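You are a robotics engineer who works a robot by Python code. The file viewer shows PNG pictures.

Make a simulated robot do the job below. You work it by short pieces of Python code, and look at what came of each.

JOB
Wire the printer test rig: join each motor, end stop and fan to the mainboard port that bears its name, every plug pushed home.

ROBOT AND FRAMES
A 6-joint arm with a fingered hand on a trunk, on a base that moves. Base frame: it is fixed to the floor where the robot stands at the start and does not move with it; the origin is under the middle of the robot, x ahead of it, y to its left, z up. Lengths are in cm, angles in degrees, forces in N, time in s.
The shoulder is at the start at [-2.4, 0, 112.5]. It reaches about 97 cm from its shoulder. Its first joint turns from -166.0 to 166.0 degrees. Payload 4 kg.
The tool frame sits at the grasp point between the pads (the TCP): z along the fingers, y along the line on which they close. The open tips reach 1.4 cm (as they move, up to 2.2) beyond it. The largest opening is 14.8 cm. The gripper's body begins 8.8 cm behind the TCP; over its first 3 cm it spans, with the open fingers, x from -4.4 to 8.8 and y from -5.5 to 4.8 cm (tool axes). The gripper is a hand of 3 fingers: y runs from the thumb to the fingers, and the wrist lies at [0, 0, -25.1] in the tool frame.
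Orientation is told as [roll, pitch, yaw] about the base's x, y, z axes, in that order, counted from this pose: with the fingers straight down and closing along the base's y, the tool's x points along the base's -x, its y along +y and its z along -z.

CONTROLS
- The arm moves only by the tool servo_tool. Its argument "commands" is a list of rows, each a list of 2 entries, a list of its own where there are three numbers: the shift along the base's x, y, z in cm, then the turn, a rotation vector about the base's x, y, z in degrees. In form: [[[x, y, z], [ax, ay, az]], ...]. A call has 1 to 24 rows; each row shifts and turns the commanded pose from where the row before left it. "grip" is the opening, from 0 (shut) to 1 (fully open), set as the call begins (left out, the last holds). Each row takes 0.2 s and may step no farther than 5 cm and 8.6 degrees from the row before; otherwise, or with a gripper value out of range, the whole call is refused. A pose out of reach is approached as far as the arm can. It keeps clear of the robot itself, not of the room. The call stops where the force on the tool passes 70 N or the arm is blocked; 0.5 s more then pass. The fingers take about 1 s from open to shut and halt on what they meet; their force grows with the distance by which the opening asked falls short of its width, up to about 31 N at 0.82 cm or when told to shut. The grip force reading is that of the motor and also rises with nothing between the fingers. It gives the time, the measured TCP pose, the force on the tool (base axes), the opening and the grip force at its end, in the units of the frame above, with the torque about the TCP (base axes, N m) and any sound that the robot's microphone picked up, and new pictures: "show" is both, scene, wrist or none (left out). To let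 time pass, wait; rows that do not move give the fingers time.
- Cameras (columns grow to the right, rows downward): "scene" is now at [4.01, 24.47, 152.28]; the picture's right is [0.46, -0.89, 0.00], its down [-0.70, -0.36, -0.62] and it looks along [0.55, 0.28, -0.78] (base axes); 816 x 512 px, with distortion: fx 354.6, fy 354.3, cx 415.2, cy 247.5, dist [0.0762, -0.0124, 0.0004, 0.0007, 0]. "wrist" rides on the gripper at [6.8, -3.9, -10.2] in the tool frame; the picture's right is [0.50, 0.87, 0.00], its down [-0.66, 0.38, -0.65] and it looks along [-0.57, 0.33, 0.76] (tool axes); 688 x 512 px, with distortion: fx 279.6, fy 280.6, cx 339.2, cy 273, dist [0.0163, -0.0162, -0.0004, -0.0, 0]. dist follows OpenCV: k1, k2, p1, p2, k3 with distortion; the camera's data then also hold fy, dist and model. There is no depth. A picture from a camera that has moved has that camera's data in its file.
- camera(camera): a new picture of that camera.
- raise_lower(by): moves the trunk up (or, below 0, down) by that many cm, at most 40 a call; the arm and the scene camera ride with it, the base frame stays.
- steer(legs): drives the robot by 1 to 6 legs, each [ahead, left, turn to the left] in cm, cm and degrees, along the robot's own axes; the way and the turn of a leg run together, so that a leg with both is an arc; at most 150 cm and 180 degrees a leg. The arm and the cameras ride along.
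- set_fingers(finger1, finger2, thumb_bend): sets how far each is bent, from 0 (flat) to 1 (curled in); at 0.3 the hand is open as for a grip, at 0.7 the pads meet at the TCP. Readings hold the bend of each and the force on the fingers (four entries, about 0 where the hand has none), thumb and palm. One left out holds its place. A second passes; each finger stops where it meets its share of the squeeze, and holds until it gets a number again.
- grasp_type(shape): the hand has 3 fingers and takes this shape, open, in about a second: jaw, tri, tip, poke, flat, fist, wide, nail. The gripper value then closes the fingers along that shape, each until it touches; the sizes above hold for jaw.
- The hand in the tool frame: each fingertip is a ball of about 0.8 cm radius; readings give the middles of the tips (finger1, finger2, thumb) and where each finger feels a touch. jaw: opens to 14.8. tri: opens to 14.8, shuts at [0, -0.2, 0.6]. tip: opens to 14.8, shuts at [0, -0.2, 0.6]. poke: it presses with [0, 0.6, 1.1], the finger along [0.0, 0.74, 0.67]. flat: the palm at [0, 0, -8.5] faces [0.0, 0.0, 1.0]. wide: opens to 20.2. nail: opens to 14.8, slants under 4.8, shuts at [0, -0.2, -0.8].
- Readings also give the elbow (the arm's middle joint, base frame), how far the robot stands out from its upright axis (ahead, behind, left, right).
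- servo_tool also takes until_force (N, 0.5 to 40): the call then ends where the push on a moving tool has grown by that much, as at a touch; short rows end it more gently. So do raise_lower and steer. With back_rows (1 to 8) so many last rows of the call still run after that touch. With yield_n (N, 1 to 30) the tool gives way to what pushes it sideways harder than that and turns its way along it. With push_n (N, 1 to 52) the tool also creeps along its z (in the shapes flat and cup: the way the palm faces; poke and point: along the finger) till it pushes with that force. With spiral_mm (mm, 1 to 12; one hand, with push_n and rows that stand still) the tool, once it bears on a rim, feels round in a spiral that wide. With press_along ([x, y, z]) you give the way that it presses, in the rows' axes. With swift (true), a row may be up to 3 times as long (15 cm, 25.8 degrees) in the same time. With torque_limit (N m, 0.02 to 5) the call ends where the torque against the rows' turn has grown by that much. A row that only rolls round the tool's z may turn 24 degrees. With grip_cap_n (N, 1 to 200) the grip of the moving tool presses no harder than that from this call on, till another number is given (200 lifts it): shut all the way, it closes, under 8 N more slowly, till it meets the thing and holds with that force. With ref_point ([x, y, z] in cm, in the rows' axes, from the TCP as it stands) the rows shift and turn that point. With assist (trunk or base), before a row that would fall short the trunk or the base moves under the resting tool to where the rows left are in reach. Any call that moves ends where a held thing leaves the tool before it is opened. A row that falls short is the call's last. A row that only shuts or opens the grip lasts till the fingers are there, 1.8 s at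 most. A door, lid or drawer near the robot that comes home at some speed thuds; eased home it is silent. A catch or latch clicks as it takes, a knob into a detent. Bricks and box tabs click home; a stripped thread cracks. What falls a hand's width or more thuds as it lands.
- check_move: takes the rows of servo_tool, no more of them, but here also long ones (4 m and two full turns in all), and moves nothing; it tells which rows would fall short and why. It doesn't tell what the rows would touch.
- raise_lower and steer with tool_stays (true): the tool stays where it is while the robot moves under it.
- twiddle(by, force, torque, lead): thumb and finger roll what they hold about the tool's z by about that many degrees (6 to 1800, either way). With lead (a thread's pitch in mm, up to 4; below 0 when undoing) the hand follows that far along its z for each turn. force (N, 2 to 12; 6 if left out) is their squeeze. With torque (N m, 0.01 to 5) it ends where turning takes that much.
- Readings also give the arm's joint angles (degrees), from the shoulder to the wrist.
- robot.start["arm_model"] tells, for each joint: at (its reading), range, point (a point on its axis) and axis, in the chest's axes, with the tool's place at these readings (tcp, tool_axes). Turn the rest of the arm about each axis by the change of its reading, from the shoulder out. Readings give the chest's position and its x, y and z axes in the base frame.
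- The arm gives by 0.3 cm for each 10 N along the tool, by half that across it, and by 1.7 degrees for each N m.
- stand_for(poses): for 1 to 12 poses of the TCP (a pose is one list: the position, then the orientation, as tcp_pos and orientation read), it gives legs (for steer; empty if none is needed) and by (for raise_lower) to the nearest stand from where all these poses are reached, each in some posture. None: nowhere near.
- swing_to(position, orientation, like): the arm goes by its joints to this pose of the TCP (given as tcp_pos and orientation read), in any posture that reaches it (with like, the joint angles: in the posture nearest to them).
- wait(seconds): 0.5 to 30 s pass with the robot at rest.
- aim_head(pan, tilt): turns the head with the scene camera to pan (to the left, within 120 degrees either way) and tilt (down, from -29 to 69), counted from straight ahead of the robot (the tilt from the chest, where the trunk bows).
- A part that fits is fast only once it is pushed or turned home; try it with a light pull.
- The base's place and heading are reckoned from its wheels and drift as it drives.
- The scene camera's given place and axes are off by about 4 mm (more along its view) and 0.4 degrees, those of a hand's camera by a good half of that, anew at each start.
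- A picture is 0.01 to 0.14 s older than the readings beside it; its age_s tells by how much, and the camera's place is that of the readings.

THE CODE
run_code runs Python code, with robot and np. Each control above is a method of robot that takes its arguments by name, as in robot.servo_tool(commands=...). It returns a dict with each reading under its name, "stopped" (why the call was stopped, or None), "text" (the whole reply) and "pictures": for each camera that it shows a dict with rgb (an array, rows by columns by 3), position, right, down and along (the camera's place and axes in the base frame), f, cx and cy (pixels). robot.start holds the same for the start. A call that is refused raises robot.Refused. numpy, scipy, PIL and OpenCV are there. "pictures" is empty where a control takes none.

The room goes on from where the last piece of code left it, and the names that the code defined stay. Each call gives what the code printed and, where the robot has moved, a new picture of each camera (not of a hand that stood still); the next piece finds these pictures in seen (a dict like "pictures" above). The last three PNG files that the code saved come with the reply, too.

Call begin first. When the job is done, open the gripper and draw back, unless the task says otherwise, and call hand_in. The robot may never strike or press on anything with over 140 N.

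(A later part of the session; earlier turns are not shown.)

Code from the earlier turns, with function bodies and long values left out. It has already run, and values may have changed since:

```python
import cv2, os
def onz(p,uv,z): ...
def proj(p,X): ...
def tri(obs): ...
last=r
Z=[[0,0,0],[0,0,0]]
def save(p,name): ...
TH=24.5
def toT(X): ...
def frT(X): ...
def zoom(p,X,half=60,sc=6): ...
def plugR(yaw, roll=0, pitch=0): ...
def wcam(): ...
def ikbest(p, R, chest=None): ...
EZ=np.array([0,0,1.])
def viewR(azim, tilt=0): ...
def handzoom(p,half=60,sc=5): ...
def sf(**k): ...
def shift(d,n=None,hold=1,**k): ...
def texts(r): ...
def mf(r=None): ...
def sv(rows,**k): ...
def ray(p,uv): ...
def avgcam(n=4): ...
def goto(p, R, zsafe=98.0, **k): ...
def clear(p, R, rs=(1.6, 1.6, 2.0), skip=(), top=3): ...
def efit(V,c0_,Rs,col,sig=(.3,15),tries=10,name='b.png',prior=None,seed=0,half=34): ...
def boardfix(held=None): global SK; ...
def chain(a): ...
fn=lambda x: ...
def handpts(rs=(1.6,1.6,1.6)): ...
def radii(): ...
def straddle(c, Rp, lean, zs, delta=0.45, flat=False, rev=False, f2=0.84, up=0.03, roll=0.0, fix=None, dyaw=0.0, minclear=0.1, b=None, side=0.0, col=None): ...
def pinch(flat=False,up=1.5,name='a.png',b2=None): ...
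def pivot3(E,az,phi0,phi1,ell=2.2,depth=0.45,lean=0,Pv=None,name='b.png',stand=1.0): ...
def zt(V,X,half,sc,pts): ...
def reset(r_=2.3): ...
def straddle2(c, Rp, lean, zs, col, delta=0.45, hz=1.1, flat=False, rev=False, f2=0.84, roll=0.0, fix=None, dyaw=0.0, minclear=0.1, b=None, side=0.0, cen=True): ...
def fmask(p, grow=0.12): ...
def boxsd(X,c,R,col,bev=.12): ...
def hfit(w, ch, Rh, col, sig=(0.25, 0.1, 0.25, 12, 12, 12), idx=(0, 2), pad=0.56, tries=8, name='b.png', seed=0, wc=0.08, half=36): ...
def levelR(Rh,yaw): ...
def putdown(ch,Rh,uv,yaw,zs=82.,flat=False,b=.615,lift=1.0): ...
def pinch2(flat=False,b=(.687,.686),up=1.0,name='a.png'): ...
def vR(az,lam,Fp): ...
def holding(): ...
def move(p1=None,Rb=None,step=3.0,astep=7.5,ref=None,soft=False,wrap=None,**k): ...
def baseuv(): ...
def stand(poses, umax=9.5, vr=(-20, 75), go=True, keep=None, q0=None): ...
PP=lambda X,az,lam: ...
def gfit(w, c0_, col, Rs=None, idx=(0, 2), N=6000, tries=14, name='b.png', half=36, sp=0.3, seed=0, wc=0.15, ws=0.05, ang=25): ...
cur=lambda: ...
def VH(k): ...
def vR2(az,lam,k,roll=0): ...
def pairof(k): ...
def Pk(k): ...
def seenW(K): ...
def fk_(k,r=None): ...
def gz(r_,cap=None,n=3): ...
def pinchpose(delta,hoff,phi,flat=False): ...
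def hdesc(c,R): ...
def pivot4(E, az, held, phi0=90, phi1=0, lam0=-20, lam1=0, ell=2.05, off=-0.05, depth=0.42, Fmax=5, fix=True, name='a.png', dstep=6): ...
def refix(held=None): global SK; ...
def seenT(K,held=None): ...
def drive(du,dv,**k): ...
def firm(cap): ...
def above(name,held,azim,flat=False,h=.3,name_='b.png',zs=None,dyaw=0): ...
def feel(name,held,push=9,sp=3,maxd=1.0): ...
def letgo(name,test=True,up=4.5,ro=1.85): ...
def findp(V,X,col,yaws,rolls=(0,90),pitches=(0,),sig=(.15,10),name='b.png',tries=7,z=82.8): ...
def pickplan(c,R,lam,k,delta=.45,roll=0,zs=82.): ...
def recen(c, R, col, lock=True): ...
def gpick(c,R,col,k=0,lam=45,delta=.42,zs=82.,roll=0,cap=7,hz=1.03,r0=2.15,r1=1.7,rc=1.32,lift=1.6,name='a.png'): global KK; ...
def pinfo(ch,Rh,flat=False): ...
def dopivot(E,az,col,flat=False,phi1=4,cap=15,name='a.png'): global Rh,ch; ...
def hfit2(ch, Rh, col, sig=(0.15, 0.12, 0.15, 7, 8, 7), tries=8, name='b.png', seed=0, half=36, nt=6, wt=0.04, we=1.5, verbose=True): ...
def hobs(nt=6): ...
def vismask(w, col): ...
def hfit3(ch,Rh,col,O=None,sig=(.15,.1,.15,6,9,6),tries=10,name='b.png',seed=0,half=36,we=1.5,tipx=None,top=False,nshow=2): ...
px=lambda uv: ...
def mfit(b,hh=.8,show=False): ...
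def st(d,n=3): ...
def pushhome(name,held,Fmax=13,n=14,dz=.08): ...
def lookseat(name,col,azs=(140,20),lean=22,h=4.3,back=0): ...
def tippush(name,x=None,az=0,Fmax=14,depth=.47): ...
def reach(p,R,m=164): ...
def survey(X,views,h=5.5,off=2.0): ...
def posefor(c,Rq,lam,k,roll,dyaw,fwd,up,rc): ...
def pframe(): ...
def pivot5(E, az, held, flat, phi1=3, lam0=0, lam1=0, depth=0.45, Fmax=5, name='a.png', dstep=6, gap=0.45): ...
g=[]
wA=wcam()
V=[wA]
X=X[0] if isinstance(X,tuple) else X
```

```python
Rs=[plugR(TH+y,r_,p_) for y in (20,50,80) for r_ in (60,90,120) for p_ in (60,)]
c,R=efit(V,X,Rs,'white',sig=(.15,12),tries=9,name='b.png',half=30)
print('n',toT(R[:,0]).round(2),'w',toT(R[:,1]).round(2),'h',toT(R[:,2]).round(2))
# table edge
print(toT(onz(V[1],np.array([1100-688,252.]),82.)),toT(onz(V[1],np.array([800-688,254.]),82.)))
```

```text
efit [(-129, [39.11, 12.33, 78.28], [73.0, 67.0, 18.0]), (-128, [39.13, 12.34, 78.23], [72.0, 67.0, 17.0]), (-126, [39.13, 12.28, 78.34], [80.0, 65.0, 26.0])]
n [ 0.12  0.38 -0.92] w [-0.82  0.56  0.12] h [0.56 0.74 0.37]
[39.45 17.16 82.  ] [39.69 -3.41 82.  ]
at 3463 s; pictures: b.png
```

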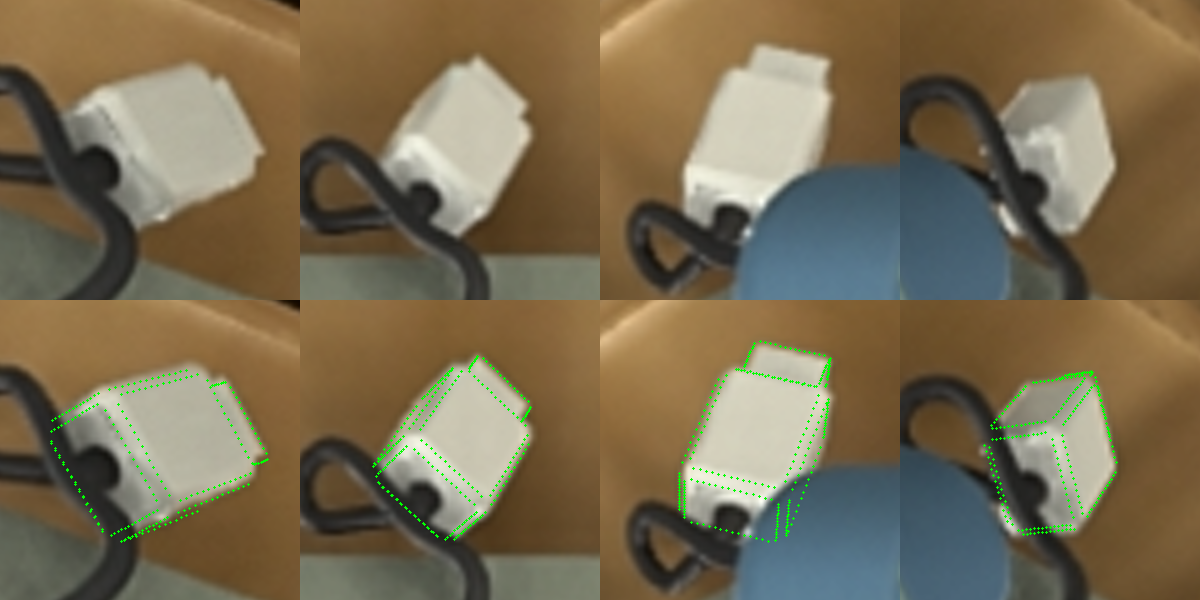

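```python
def onu(q,uv,u):
    o,d=ray(q,np.array(uv,float));o,d=toT(o),toT(d);return o+d*(u-o[0])/d[0]
save(np.hstack([zoom(V[1],X+frT([0,4,2]),60,5)[0],zoom(V[2],X+frT([0,5,2]),60,5)[0]]),'a.png')
print(onu(V[1],(412+60,231),39.5),onu(V[1],(112,231),39.65))
# shelf front edge from two views
o1,d1=ray(V[1],np.array([340,163.]));o2,d2=ray(V[0],np.array([400,236.]));o3,d3=ray(V[0],np.array([180,137.]))
for o,d in ((o1,d1),(o3,d3)): print(toT(o).round(2),(toT(d)/abs(d[2])).round(3))
def clr2(p,R,rs):
    S=handpts(rs);Q=np.array([toT(x) for x in S[:,:3]@R.T+p]);lo,hi=np.array([39.5,-33,79.]),np.array([100,78,82.]);q=np.maximum(lo-Q,Q-hi);dd=np.linalg.norm(np.maximum(q,0),axis=1)+np.minimum(q.max(1),0)-S[:,3];return round(dd.min(),2),int(dd.argmin())
for sg_ in (1,-1):
  for ph in (-60,-45,-30,-15,0,15,30,45,60):
    n_,h_=R[:,0],R[:,2]*sg_;f=np.radians(ph);z_=n_*np.cos(f)-h_*np.sin(f);e_=n_*np.sin(f)+h_*np.cos(f)
    Rg=np.array([e_,np.cross(z_,e_),z_]).T@VH(1).T;Kp=-VH(1)[:,0]*.85+EZ*.55;p_=c-n_*.4-Rg@Kp
    print(sg_,ph,toT(z_).round(2),clr2(p_,Rg,(1.9,)*3))
```

```text
[39.5  21.81 80.02] [39.65 -4.35 79.9 ]
[24.56 12.12 94.07] [ 0.67  0.01 -1.  ]
[28.68 14.37 94.55] [ 0.47 -0.36 -1.  ]
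1 -60 [ 0.55  0.83 -0.14] (np.float64(-1.04), 12)
1 -45 [ 0.48  0.79 -0.39] (np.float64(-1.4), 12)
1 -30 [ 0.38  0.69 -0.61] (np.float64(-1.71), 12)
1 -15 [ 0.26  0.55 -0.79] (np.float64(-2.11), 30)
1 0 [ 0.12  0.38 -0.92] (np.float64(-2.23), 13)
1 15 [-0.03  0.17 -0.98] (np.float64(-2.43), 29)
1 30 [-0.18 -0.04 -0.98] (np.float64(-2.38), 17)
1 45 [-0.31 -0.26 -0.91] (np.float64(-2.41), 19)
1 60 [-0.43 -0.45 -0.78] (np.float64(-2.44), 21)
-1 -60 [-0.43 -0.45 -0.78] (np.float64(-2.3), 7)
-1 -45 [-0.31 -0.26 -0.91] (np.float64(-2.13), 6)
-1 -30 [-0.18 -0.04 -0.98] (np.float64(-2.45), 5)
-1 -15 [-0.03  0.17 -0.98] (np.float64(-2.14), 5)
-1 0 [ 0.12  0.38 -0.92] (np.float64(-2.01), 5)
-1 15 [ 0.26  0.55 -0.79] (np.float64(-2.06), 5)
-1 30 [ 0.38  0.69 -0.61] (np.float64(-2.3), 5)
-1 45 [ 0.48  0.79 -0.39] (np.float64(-2.2), 5)
-1 60 [ 0.55  0.83 -0.14] (np.float64(-2.02), 6)
at 3463 s; pictures: a.png
```

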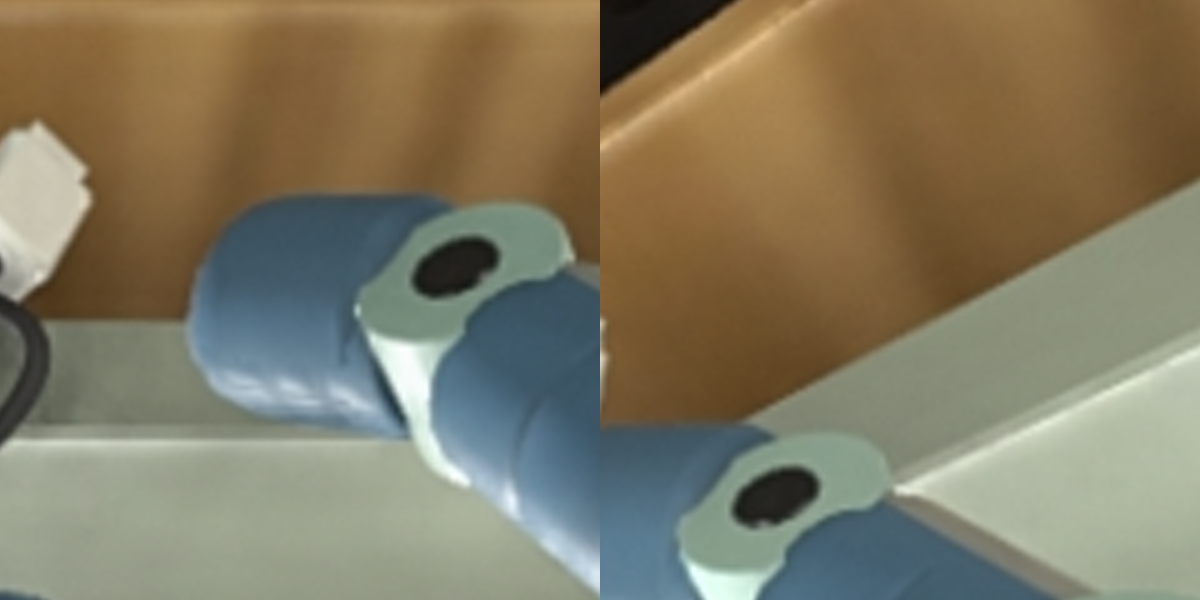

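```python
V2=[]
for az,ln,pp in ((190,40,[33.5,11,82.5]),(140,35,[35,13.5,83]),(245,35,[36,8.5,83.5])):
    Rv=viewR(az,ln);print(clr2(frT(pp),Rv,(3,)*3));move(frT(pp),Rv,step=2);V2.append(avgcam(2))
XL=frT([38.7,11.3,80.3])
save(np.hstack([zoom(q,XL,55,5)[0] for q in V2]),'a.png')
```

```text
(np.float64(2.94), 12)
Traceback (most recent call last):
  File "code377", line 3, in <module>
    Rv=viewR(az,ln);print(clr2(frT(pp),Rv,(3,)*3));move(frT(pp),Rv,step=2);V2.append(avgcam(2))
                                                   ~~~~^^^^^^^^^^^^^^^^^^^
  File "code302", line 13, in move
    raise Halt('infeasible %s'%why)
Halt: infeasible [('joint', 6, array([  -1.,   29.,    0.,  129.,  125.,   10., -214.])), ('joint', 6, array([  -1.,   28.,    0.,  123.,   51.,   12., -179.]))]
at 3463 s; pictures: none, as the robot has not moved
```

```python
move(frT([35,12,88]),viewR(190,10),step=2);drive(-14,0,tool_stays=True);print(baseuv())
V2=[]
for az,ln,pp in ((190,40,[33.5,11,82.5]),(140,35,[35,13.5,83.5]),(235,35,[35.5,9,83.5])):
    Rv=viewR(az,ln);print(clr2(frT(pp),Rv,(3,)*3));move(frT(pp),Rv,step=2);V2.append(avgcam(2))
XL=frT([38.7,11.3,80.3])
save(np.hstack([zoom(q,XL,55,5)[0] for q in V2]),'a.png')
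```

```text
base [-23.34   7.37] 24.0 None
[-23.34   7.37]
(np.float64(2.94), 12)
Traceback (most recent call last):
  File "code378", line 4, in <module>
    Rv=viewR(az,ln);print(clr2(frT(pp),Rv,(3,)*3));move(frT(pp),Rv,step=2);V2.append(avgcam(2))
                                                   ~~~~^^^^^^^^^^^^^^^^^^^
  File "code302", line 13, in move
    raise Halt('infeasible %s'%why)
Halt: infeasible [('joint', 6, array([  -2.,   39.,    0.,  112.,  159.,   11., -226.])), ('joint', 4, array([ -2.,  39.,   0., 113., 163.,  16.,  70.]))]
at 3468 s; pictures: scene, wrist
```

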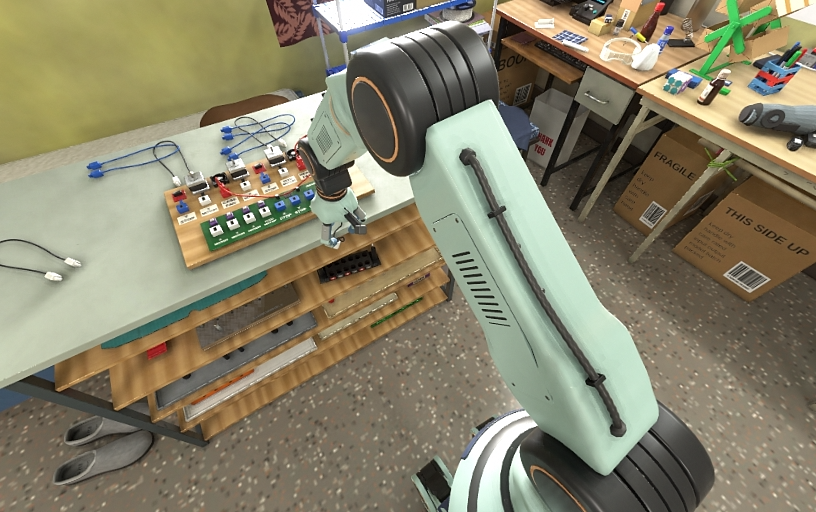

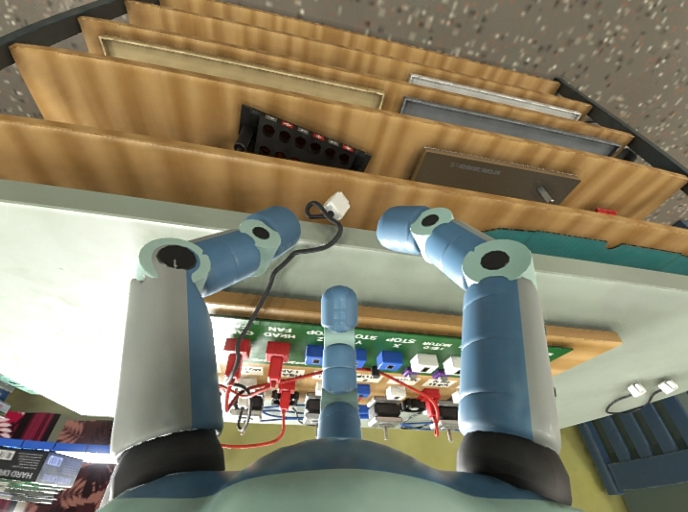

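```python
V2=[]
for az,ln,pp in ((190,18,[34.5,11.5,84]),(130,25,[35.5,13.5,85]),(245,25,[36,9,85])):
    Rv=viewR(az,ln);print(clr2(frT(pp),Rv,(3,)*3));move(frT(pp),Rv,step=2);V2.append(avgcam(2))
XL=frT([38.7,11.3,80.3])
save(np.hstack([zoom(q,XL,55,5)[0] for q in V2]),'a.png')
```

```text
(np.float64(2.15), 12)
(np.float64(2.32), 0)
(np.float64(1.48), 24)
at 3475 s; pictures: scene, wrist, a.png
```

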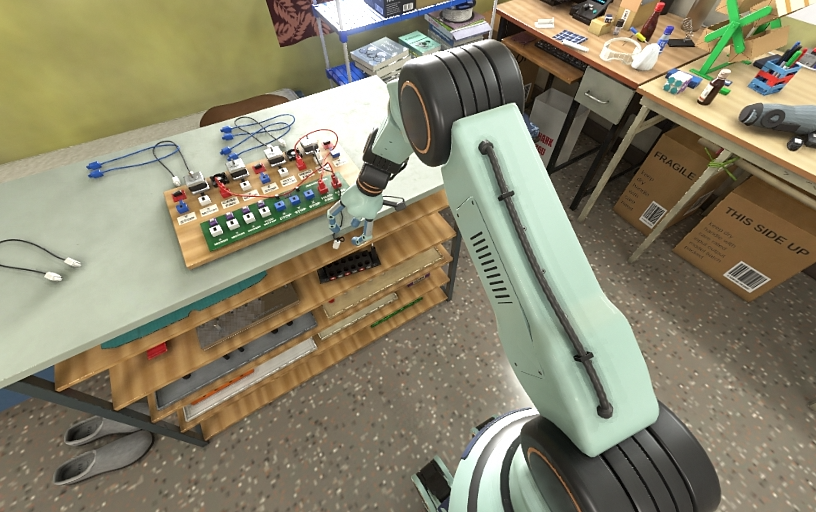

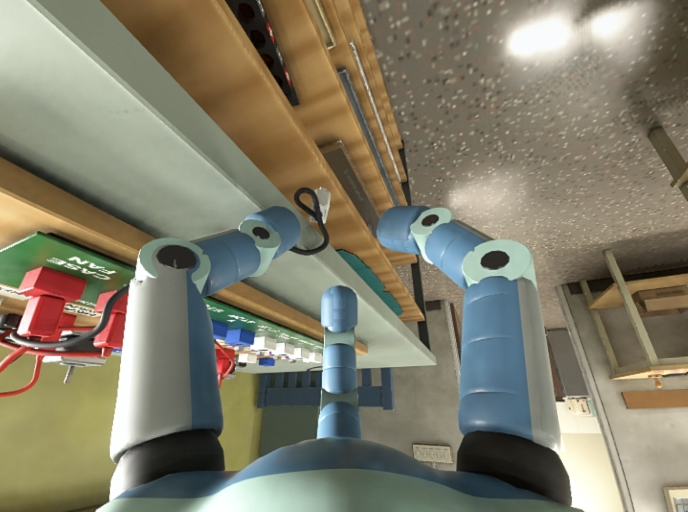

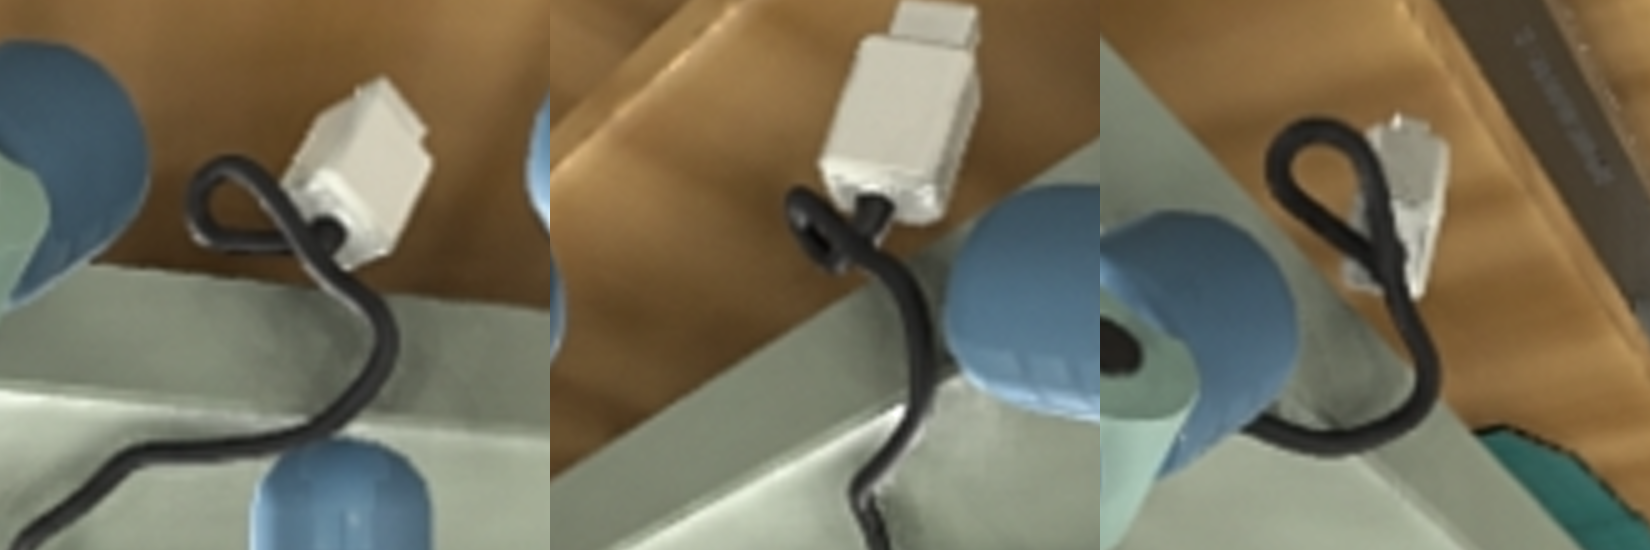

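```python
pl0=[(30,540),(130,460),(220,448),(310,435),(360,395),(385,340),(365,295),(320,260),(280,210),(235,168),(205,185),(198,215),(215,238),(270,240),(322,238)]
pl1=[(875,545),(862,495),(900,450),(922,390),(915,310),(890,268),(850,245),(820,215),(798,198),(800,235),(835,258),(862,240),(872,210)]
pl2=[(1250,420),(1320,445),(1390,425),(1428,375),(1405,300),(1385,250),(1372,180),(1345,135),(1310,127),(1280,150),(1283,195),(1320,230),(1375,270)]
def unz(q,X,half,sc,uv):
    _,(x0,y0,_)=zoom(q,X,half,sc);return np.array([x0+(uv[0]+.5)/sc-.5,y0+(uv[1]+.5)/sc-.5])
def dense(P,n=12): P=np.array(P,float);return np.vstack([np.linspace(a,b,n,endpoint=False) for a,b in zip(P,P[1:])])
D1=np.array([unz(V2[1],XL,55,5,p_-[550,0]) for p_ in dense(pl1)]);D2=np.array([unz(V2[2],XL,55,5,p_-[1100,0]) for p_ in dense(pl2)])
for p_ in pl0[1:]:
    o,d=ray(V2[0],unz(V2[0],XL,55,5,p_));ts=np.arange(11,21,.03);Xs=o+ts[:,None]*d/np.linalg.norm(d)
    e=sum(np.linalg.norm(proj(q,Xs)[:,None]-D[None],axis=2).min(1) for q,D in ((V2[1],D1),(V2[2],D2)));i=e.argmin();print(p_,toT(Xs[i]).round(2),round(e[i],1))
c,R=efit(V2,c,[R],'white',sig=(.3,8),tries=5,name='b.png',half=30)
print('n',toT(R[:,0]).round(2),'w',toT(R[:,1]).round(2),'h',toT(R[:,2]).round(2))
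print(toT(onz(V2[0],unz(V2[0],XL,55,5,(100,385)),82.)),toT(onz(V2[1],unz(V2[1],XL,55,5,(150,500)),82.)))
```

```text
(130, 460) [39.51  9.56 82.81] 19.7
(220, 448) [40.2  10.76 82.16] 4.0
(310, 435) [39.57 11.9  82.19] 0.7
(360, 395) [39.09 12.49 81.79] 1.0
(385, 340) [38.6  12.74 81.2 ] 3.0
(365, 295) [38.4  12.44 80.65] 3.7
(320, 260) [38.75 11.88 79.91] 0.6
(280, 210) [38.57 11.29 79.26] 2.2
(235, 168) [38.77 10.66 78.46] 2.0
(205, 185) [39.1  10.27 78.55] 1.4
(198, 215) [39.61 10.23 78.71] 1.3
(215, 238) [39.76 10.5  78.98] 0.8
(270, 240) [38.65 11.17 79.74] 1.2
(322, 238) [38.9  11.93 79.41] 0.8
efit [(-129, [39.04, 12.42, 78.31], [76.0, 67.0, 21.0]), (-129, [39.03, 12.42, 78.32], [75.0, 67.0, 21.0]), (-129, [39.04, 12.43, 78.32], [75.0, 68.0, 22.0])]
n [ 0.09  0.37 -0.92] w [-0.82  0.56  0.14] h [0.57 0.74 0.36]
[39.08  9.09 82.  ] [39.38  7.64 82.  ]
at 3475 s; pictures: b.png
```

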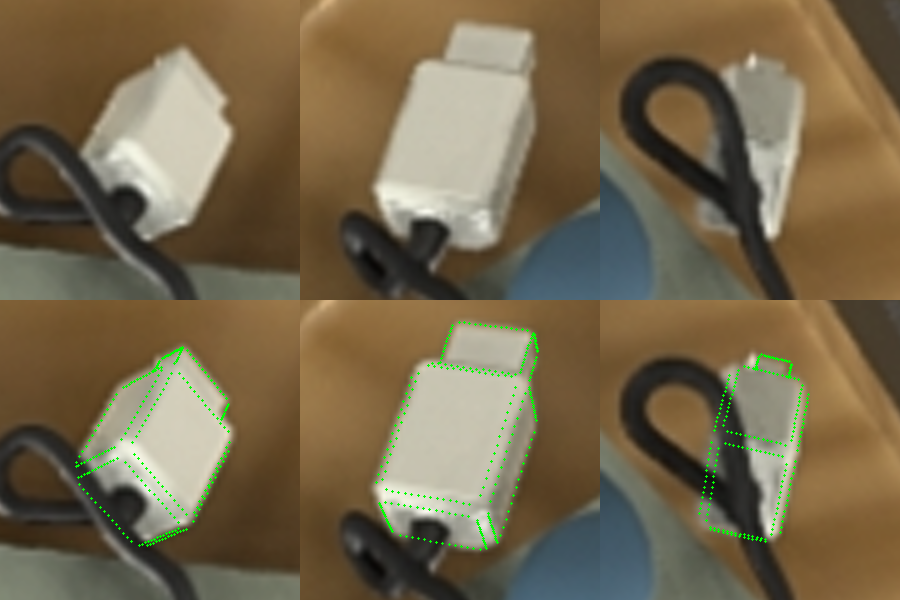

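```python
V3=[]
for az,ln,pp in ((245,22,[41,8,88]),(120,25,[42,10.5,88])):
    Rv=viewR(az,ln);print(clear(frT(pp),Rv,(3,)*3));move(frT(pp),Rv,step=2);V3.append(avgcam(2))
XL=frT([43.5,8,83.])
save(np.hstack([zoom(q,XL,110,3)[0] for q in V3]),'a.png')
```

```text
[(3.69, 'board', 'th0'), (3.93, 'table', 'th0'), (4.98, 'pcb', 'th0')]
[(3.06, 'board', 'f10'), (3.87, 'table', 'f10'), (4.21, 'pcb', 'f10')]
at 3480 s; pictures: scene, wrist, a.png
```

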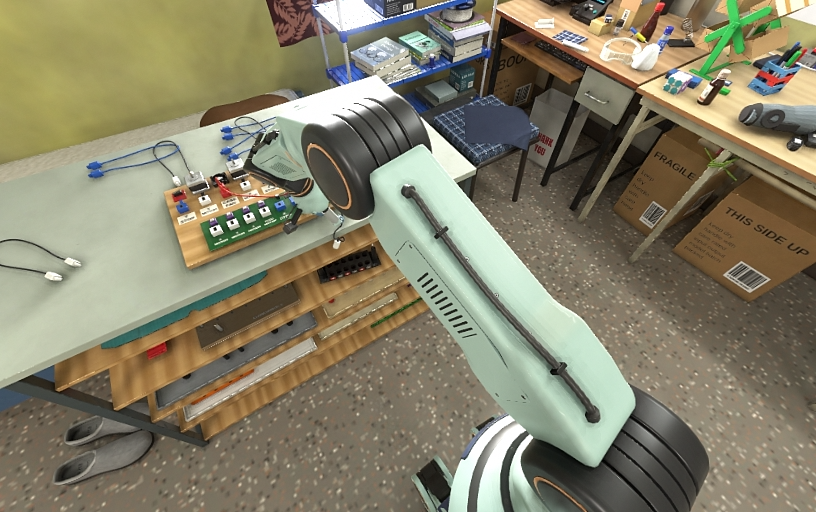

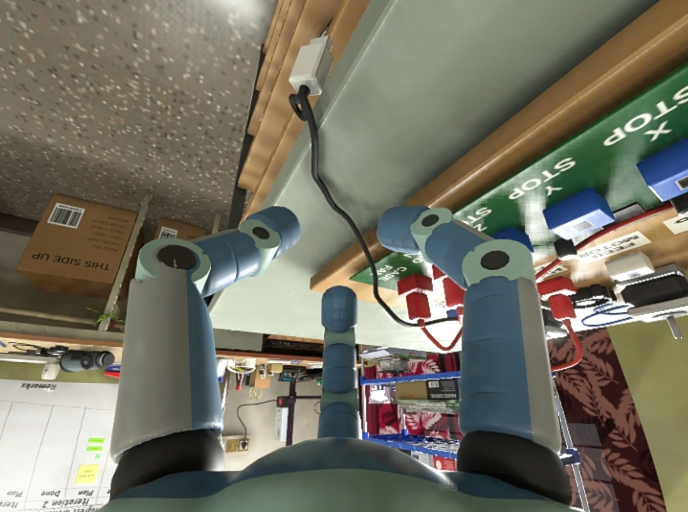

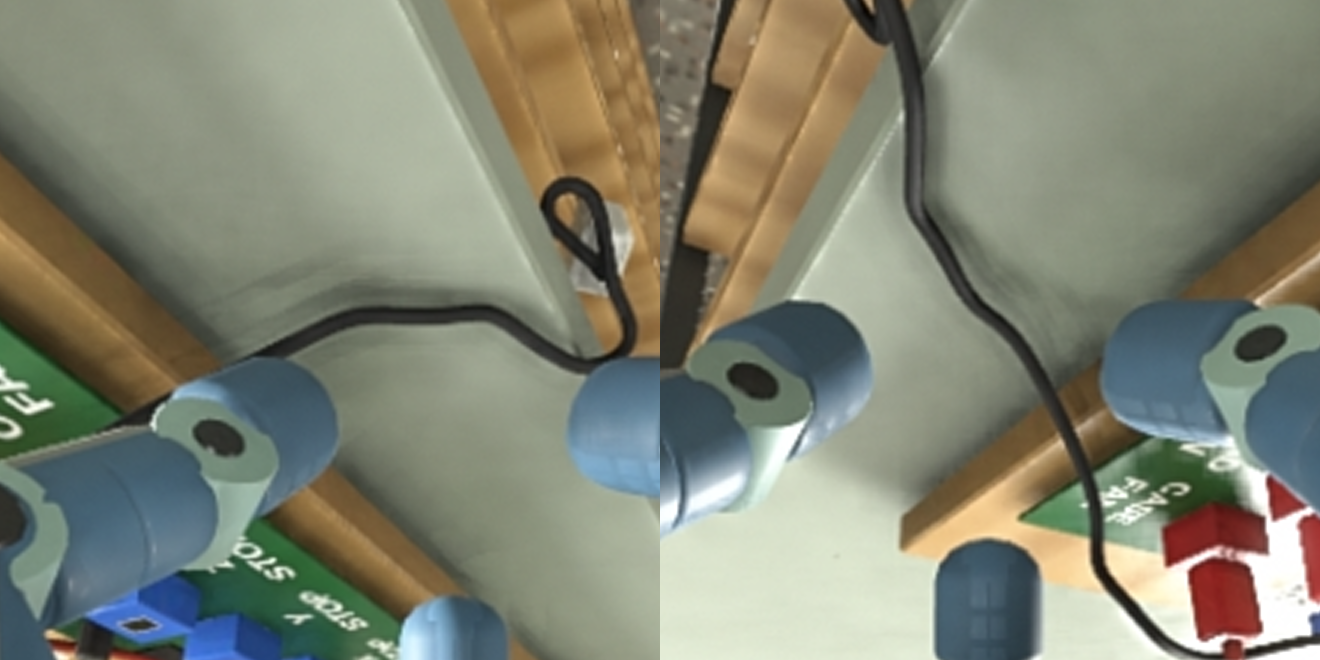

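```python
plA=[(625,340),(590,365),(540,345),(495,315),(430,315),(360,315),(310,335),(260,358),(200,385),(130,420)]
plB=[(895,20),(912,100),(917,205),(945,255),(975,305),(1005,328),(1045,385),(1078,460),(1097,520),(1100,570),(1170,640)]
def recon(qa,pa,qb,pb,X,half,sc,tr=(9,22)):
    D=np.array([unz(qb,X,half,sc,p_) for p_ in dense(pb)]);out=[]
    for p_ in pa:
        o,d=ray(qa,unz(qa,X,half,sc,p_));ts=np.arange(*tr,.03);Xs=o+ts[:,None]*d/np.linalg.norm(d)
        e=np.linalg.norm(proj(qb,Xs)[:,None]-D[None],axis=2).min(1);i=e.argmin();print(p_,toT(Xs[i]).round(2),round(e[i],1));out.append(Xs[i])
    return np.array(out)
CP=recon(V3[0],plA,V3[1],[(x-660,y) for x,y in plB],XL,110,3)
```

```text
(625, 340) [38.62 12.42 81.51] 11.2
(590, 365) [39.42 12.21 82.1 ] 0.1
(540, 345) [40.18 11.01 82.18] 0.4
(495, 315) [40.74  9.84 82.11] 0.5
(430, 315) [41.81  8.98 82.4 ] 0.2
(360, 315) [42.96  8.17 82.62] 0.1
(310, 335) [43.97  7.95 82.93] 0.7
(260, 358) [44.89  7.63 83.42] 0.5
(200, 385) [45.84  7.12 84.13] 0.2
(130, 420) [46.86  6.55 85.02] 0.6
at 3480 s; pictures: none, as the robot has not moved
```

```python
KK=1;REV=False
Rg=vR2(163,15,1);gz(2.2,200);gz(1.7);K=Pk(1);P=frT([44.25,7.85,83.15])
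print(clear(P-Rg@K,Rg,(1.7,)*3),ikbest(P-Rg@K,Rg))
move(frT([43,8,89]),viewR(60,10),step=2)
goto(P+[0,0,4]-Rg@K,Rg);move(P+[0,0,1.8]-Rg@K,Rg,step=.8);w=wcam()
im,(x0,y0,sc)=zoom(w,P,70,5)
for x in CP: cv2.circle(im,tuple(np.round((proj(w,x)[0]-[x0-.5,y0-.5])*sc).astype(int).tolist()),3,(0,255,0),-1)
save(im,'a.png');print(toT(seenW(K)))
```

```text
[(-1.12, 'board', 'f20'), (0.02, 'table', 'f10'), (0.07, 'pcb', 'f22')] (array([ -2.,  54.,   0.,  66.,  -8.,  37., -35.]), True)
[44.43  8.03 84.88]
at 3489 s; pictures: scene, wrist, a.png
```

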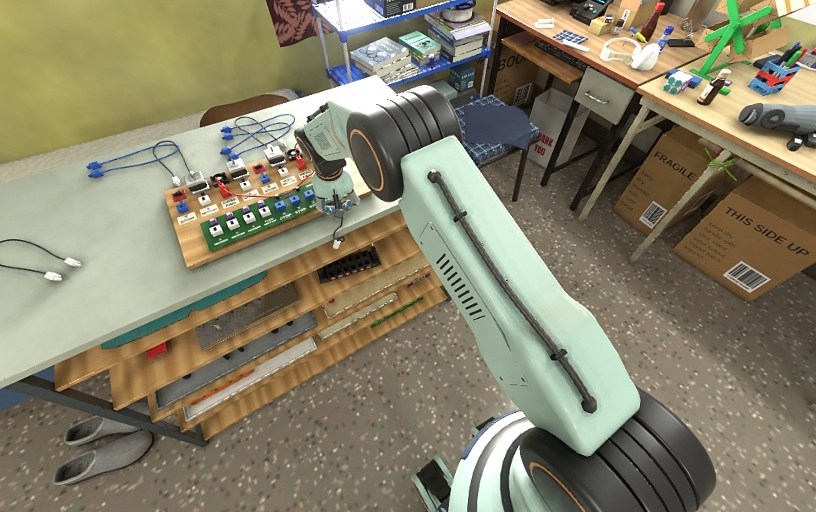

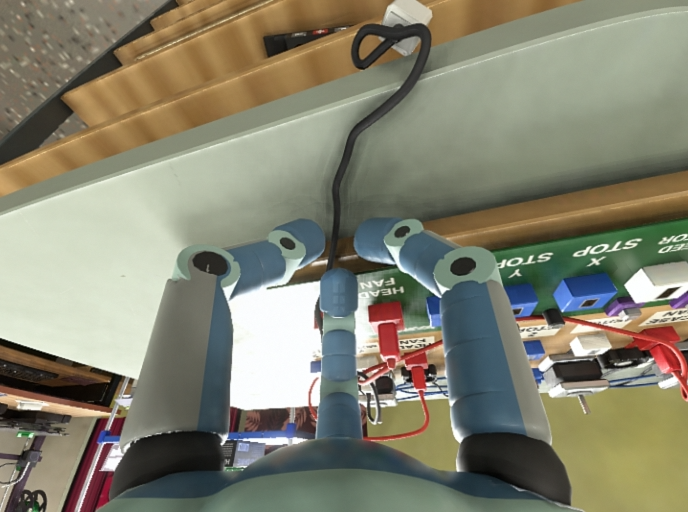

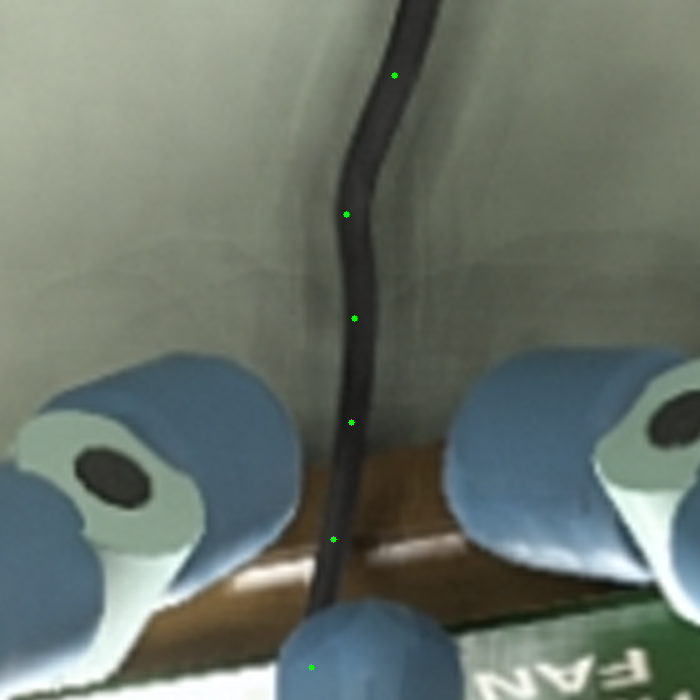

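```python
shift([0,0,4],n=4)
KK=0;Rg=vR2(343,-15,0);K=Pk(0);P=frT([44.45,7.8,83.2])
print(clear(P-Rg@K,Rg,(1.7,)*3),ikbest(P-Rg@K,Rg))
goto(P+[0,0,5]-Rg@K,Rg);move(P+[0,0,1.8]-Rg@K,Rg,step=.8);shift(P+[0,0,.9]-seenW(K),hold=2);w=wcam()
im,(x0,y0,sc)=zoom(w,P,70,5)
for x in CP: cv2.circle(im,tuple(np.round((proj(w,x)[0]-[x0-.5,y0-.5])*sc).astype(int).tolist()),3,(0,255,0),-1)
save(im,'a.png');print(toT(seenW(K)),mf())
```

```text
[(-0.42, 'table', 'f10'), (0.1, 'board', 'f22'), (1.62, 'pcb', 'f23')] (array([ -3.,  53.,   0.,  71.,  -9.,  35., -94.]), True)
[44.41  7.75 84.02] [-0.15  0.5  -0.34]
at 3494 s; pictures: scene, wrist, a.png
```

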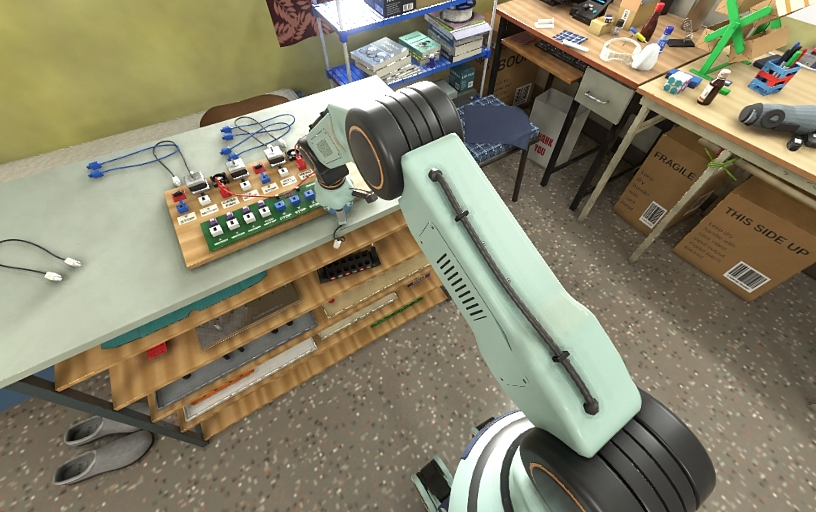

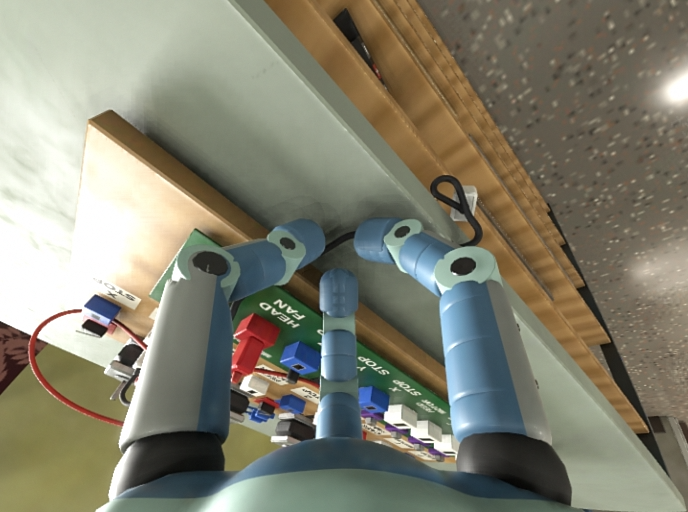

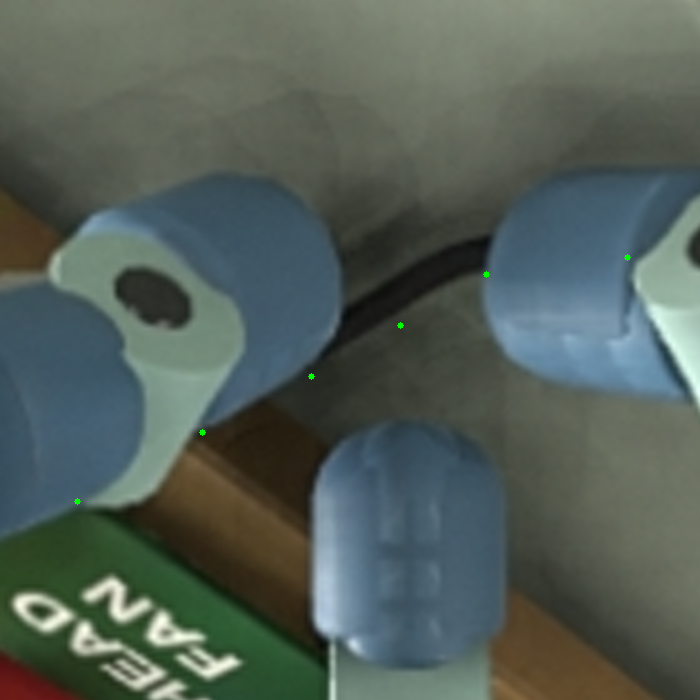

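```python
P=frT([44.3,7.8,83.05])
for lam in (0,5,10): Rg=vR2(343,lam,0);print(lam,clear(P-Rg@K,Rg,(1.7,)*3))
Rg=vR2(343,5,0);shift([0,0,.8],n=2)
move(P+[0,0,1.6]-Rg@K,Rg,step=.8,ref=K);shift(P+[0,0,.6]-seenW(K),hold=2);print(mf());shift(P+[0,0,.1]-seenW(K),hold=3);print(mf(),toT(seenW(K)))
g=[wcam()];sv([Z]*9,grip=0.,grip_cap_n=6);fk_(0);g.append(wcam())
shift([0,0,1.5],n=5,hold=3);fk_(0);g.append(wcam())
save(np.hstack([handzoom(q,60,4) for q in g]),'a.png')
```

```text
0 [(-0.1, 'board', 'f22'), (0.11, 'table', 'f10'), (1.33, 'pcb', 'f25')]
5 [(-0.21, 'board', 'f23'), (0.11, 'table', 'f20'), (1.1, 'pcb', 'f25')]
10 [(-0.33, 'board', 'f23'), (0.11, 'table', 'f20'), (0.87, 'pcb', 'f25')]
[0.78 0.43 0.2 ]
[-0.43  0.28  0.88] [44.35  7.78 83.01]
tips [[0.63, 0.03, 0.83], [-0.31, 0.58, 0.77], [-0.3, -0.48, 0.67]] touch [] ff [0.0, 0.0, 0.0] gf 5.7 F [-0.9  0.2  2. ]
tips [[0.67, 0.05, 0.67], [-0.25, 0.68, 0.66], [-0.3, -0.48, 0.67]] touch [] ff [0.1, 0.1, 0.0] gf 6.3 F [ 0.  -0.1  0.1]
at 3503 s; pictures: scene, wrist, a.png
```

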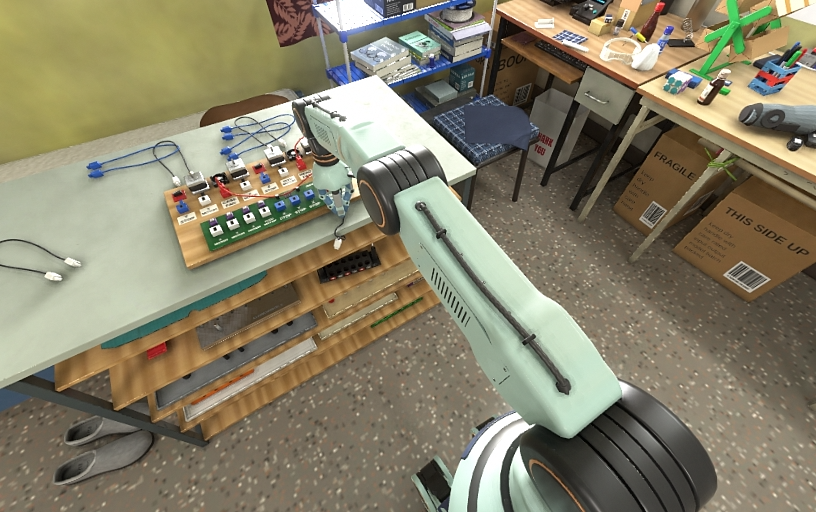

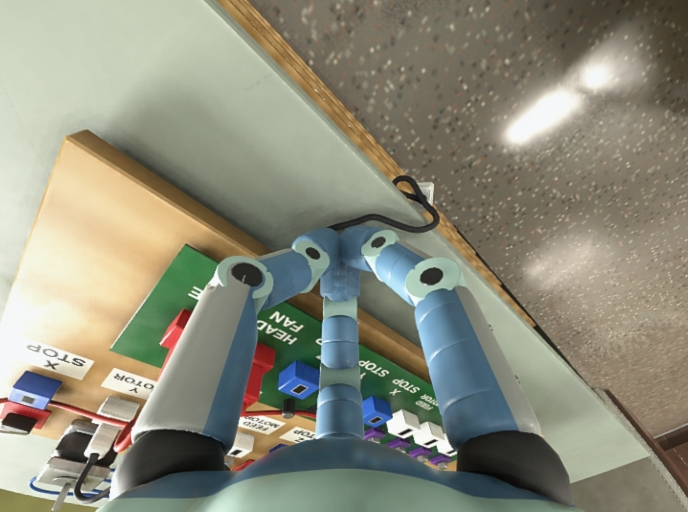

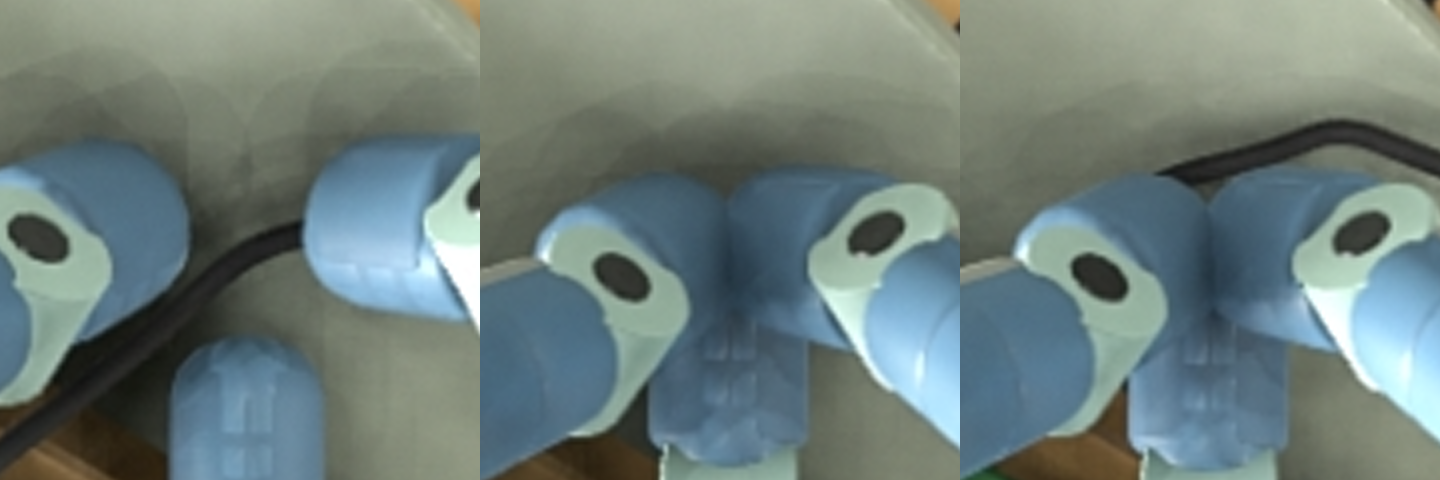

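```python
shift([0,0,5],n=4);gz(3.2,200,4)
V3=[]
for az,ln,pp in ((250,22,[47,5,92]),(130,25,[47.5,7.5,92])):
    Rv=viewR(az,ln);print(clear(frT(pp),Rv,(3.2,)*3));move(frT(pp),Rv,step=2);V3.append(avgcam(2))
refix();XL=frT([48.5,6,86.])
save(np.hstack([zoom(q,XL,110,3)[0] for q in V3]),'a.png')
```

```text
[(3.13, 'pCFplug', 'th0'), (4.81, 'pCF', 'th0'), (5.03, 'pHFplug', 'f20')]
[(3.22, 'pHFplug', 'f10'), (4.46, 'pCFplug', 'f20'), (4.86, 'pHF', 'f10')]
at 3513 s; pictures: scene, wrist, a.png
```

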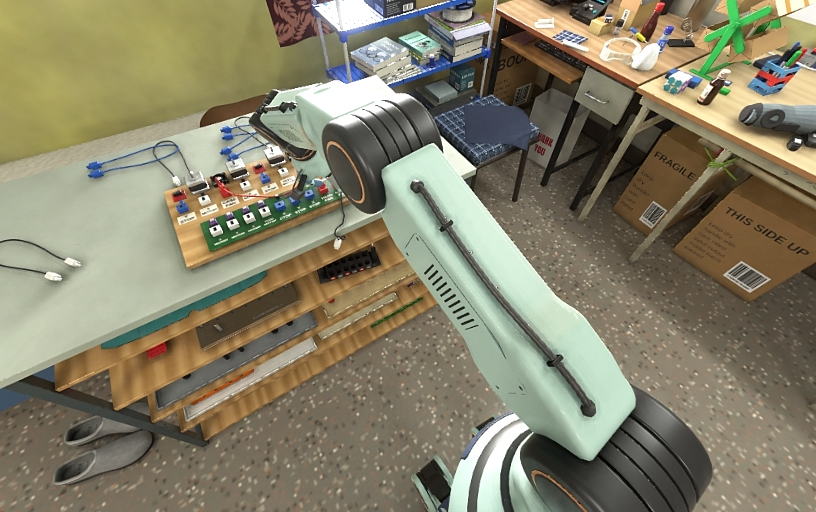

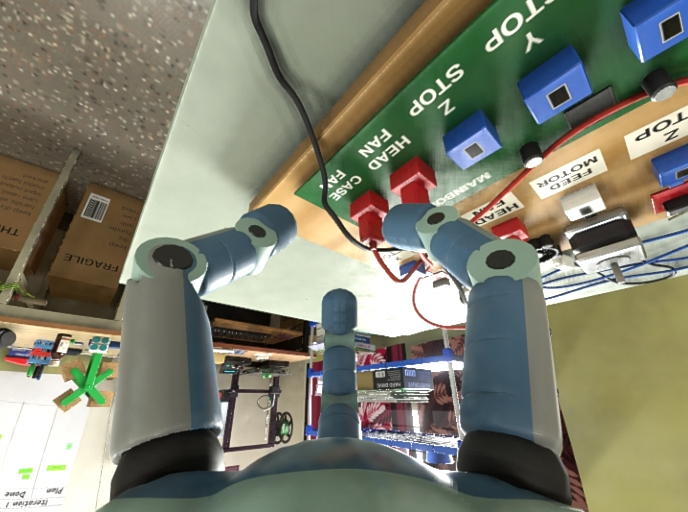

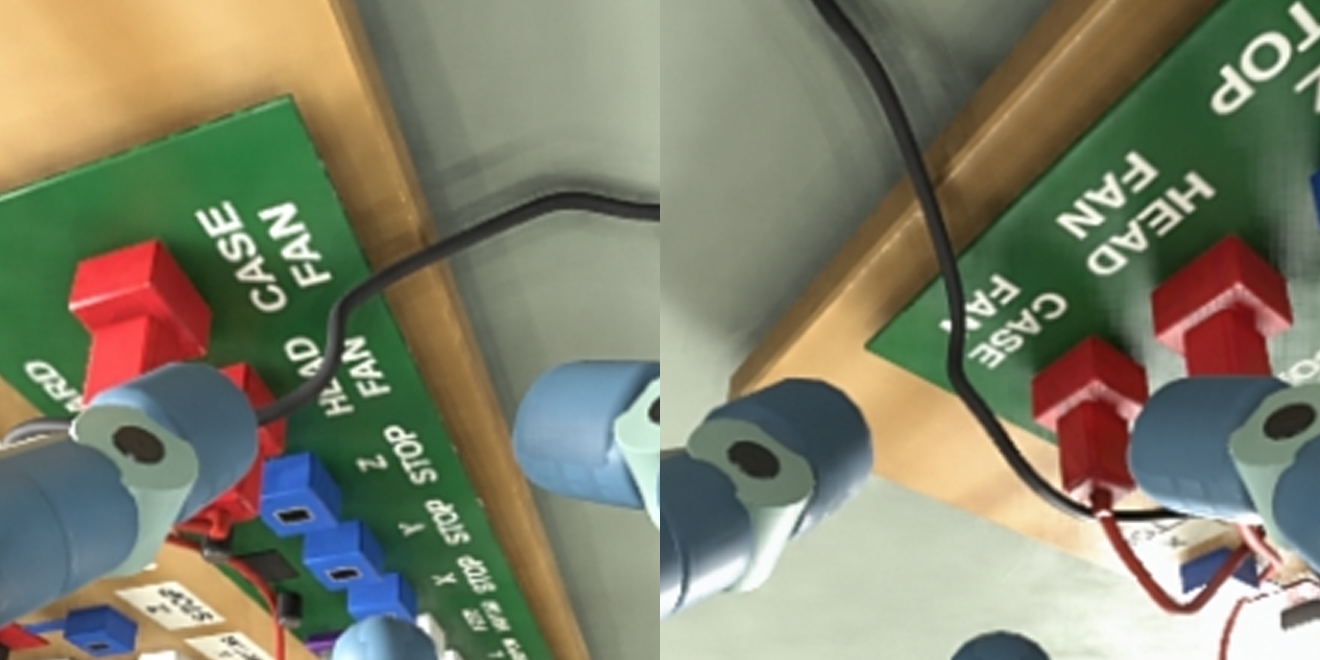

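```python
plA=[(640,210),(570,202),(510,218),(440,250),(380,282),(343,310),(333,350),(320,385),(290,405),(262,417)]
plB=[(820,0),(865,55),(900,130),(930,200),(950,270),(958,320),(958,378),(985,420),(1015,462),(1055,500),(1100,515),(1160,516)]
CP=recon(V3[0],plA,V3[1],[(x-660,y) for x,y in plB],XL,110,3)
print(toT(tri([(V3[0],unz(V3[0],XL,110,3,(20,435))),(V3[1],unz(V3[1],XL,110,3,(1130-660,516)))])[0]))
```

```text
(640, 210) [42.1   7.48 83.25] 26.5
(570, 202) [43.5   7.45 82.45] 0.3
(510, 218) [44.8   7.1  82.84] 0.4
(440, 250) [46.27  6.55 83.86] 0.3
(380, 282) [47.43  5.97 84.97] 0.3
(343, 310) [48.02  5.46 86.03] 0.4
(333, 350) [48.18  5.41 87.06] 0.6
(320, 385) [48.51  5.59 87.68] 0.5
(290, 405) [49.09  5.51 88.07] 0.7
(262, 417) [49.59  5.37 88.33] 0.5
[54.42  4.52 87.86]
at 3513 s; pictures: none, as the robot has not moved
```

```python
gz(2.1,200,4);KK=0;Rg=vR2(352,0,0);K=np.array([0,0,.6]);P=frT([48.15,5.45,86.4])
print(clear(P-Rg@K,Rg,(2.1,)*3),ikbest(P-Rg@K,Rg))
goto(P+[0,0,5]-Rg@K,Rg);shift(P+[0,0,2.6]-seenW(K),hold=2);g=[wcam()];shift(P+[0,0,1.2]-seenW(K),hold=2);g.append(wcam());shift(P-seenW(K),hold=3);g.append(wcam());print(mf())
gz(1.5,6,3);g.append(wcam());gz(1.08,6,4);g.append(wcam());fk_(0)
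save(np.hstack([handzoom(q,55,3) for q in g]),'a.png')
```

```text
[(0.45, 'pHFplug', 'f23'), (1.15, 'pcb', 'f20'), (1.36, 'pHF', 'f21')] (array([   1.,   71.,    0.,   23.,    0.,   77., -113.]), False)
Traceback (most recent call last):
  File "code388", line 3, in <module>
    goto(P+[0,0,5]-Rg@K,Rg);shift(P+[0,0,2.6]-seenW(K),hold=2);g=[wcam()];shift(P+[0,0,1.2]-seenW(K),hold=2);g.append(wcam());shift(P-seenW(K),hold=3);g.append(wcam());print(mf())
    ~~~~^^^^^^^^^^^^^^^^^^^
  File "code225", line 8, in goto
    p1=np.array([p[0],p[1],max(zsafe,p[2])]);swing(p1,R);return move(p,R,**k)
                                             ~~~~~^^^^^^
  File "code39", line 5, in swing
    if not ok: raise Halt('no ik')
               ^^^^^^^^^^^^^^^^^^^
Halt: no ik
at 3515 s; pictures: scene, wrist
```

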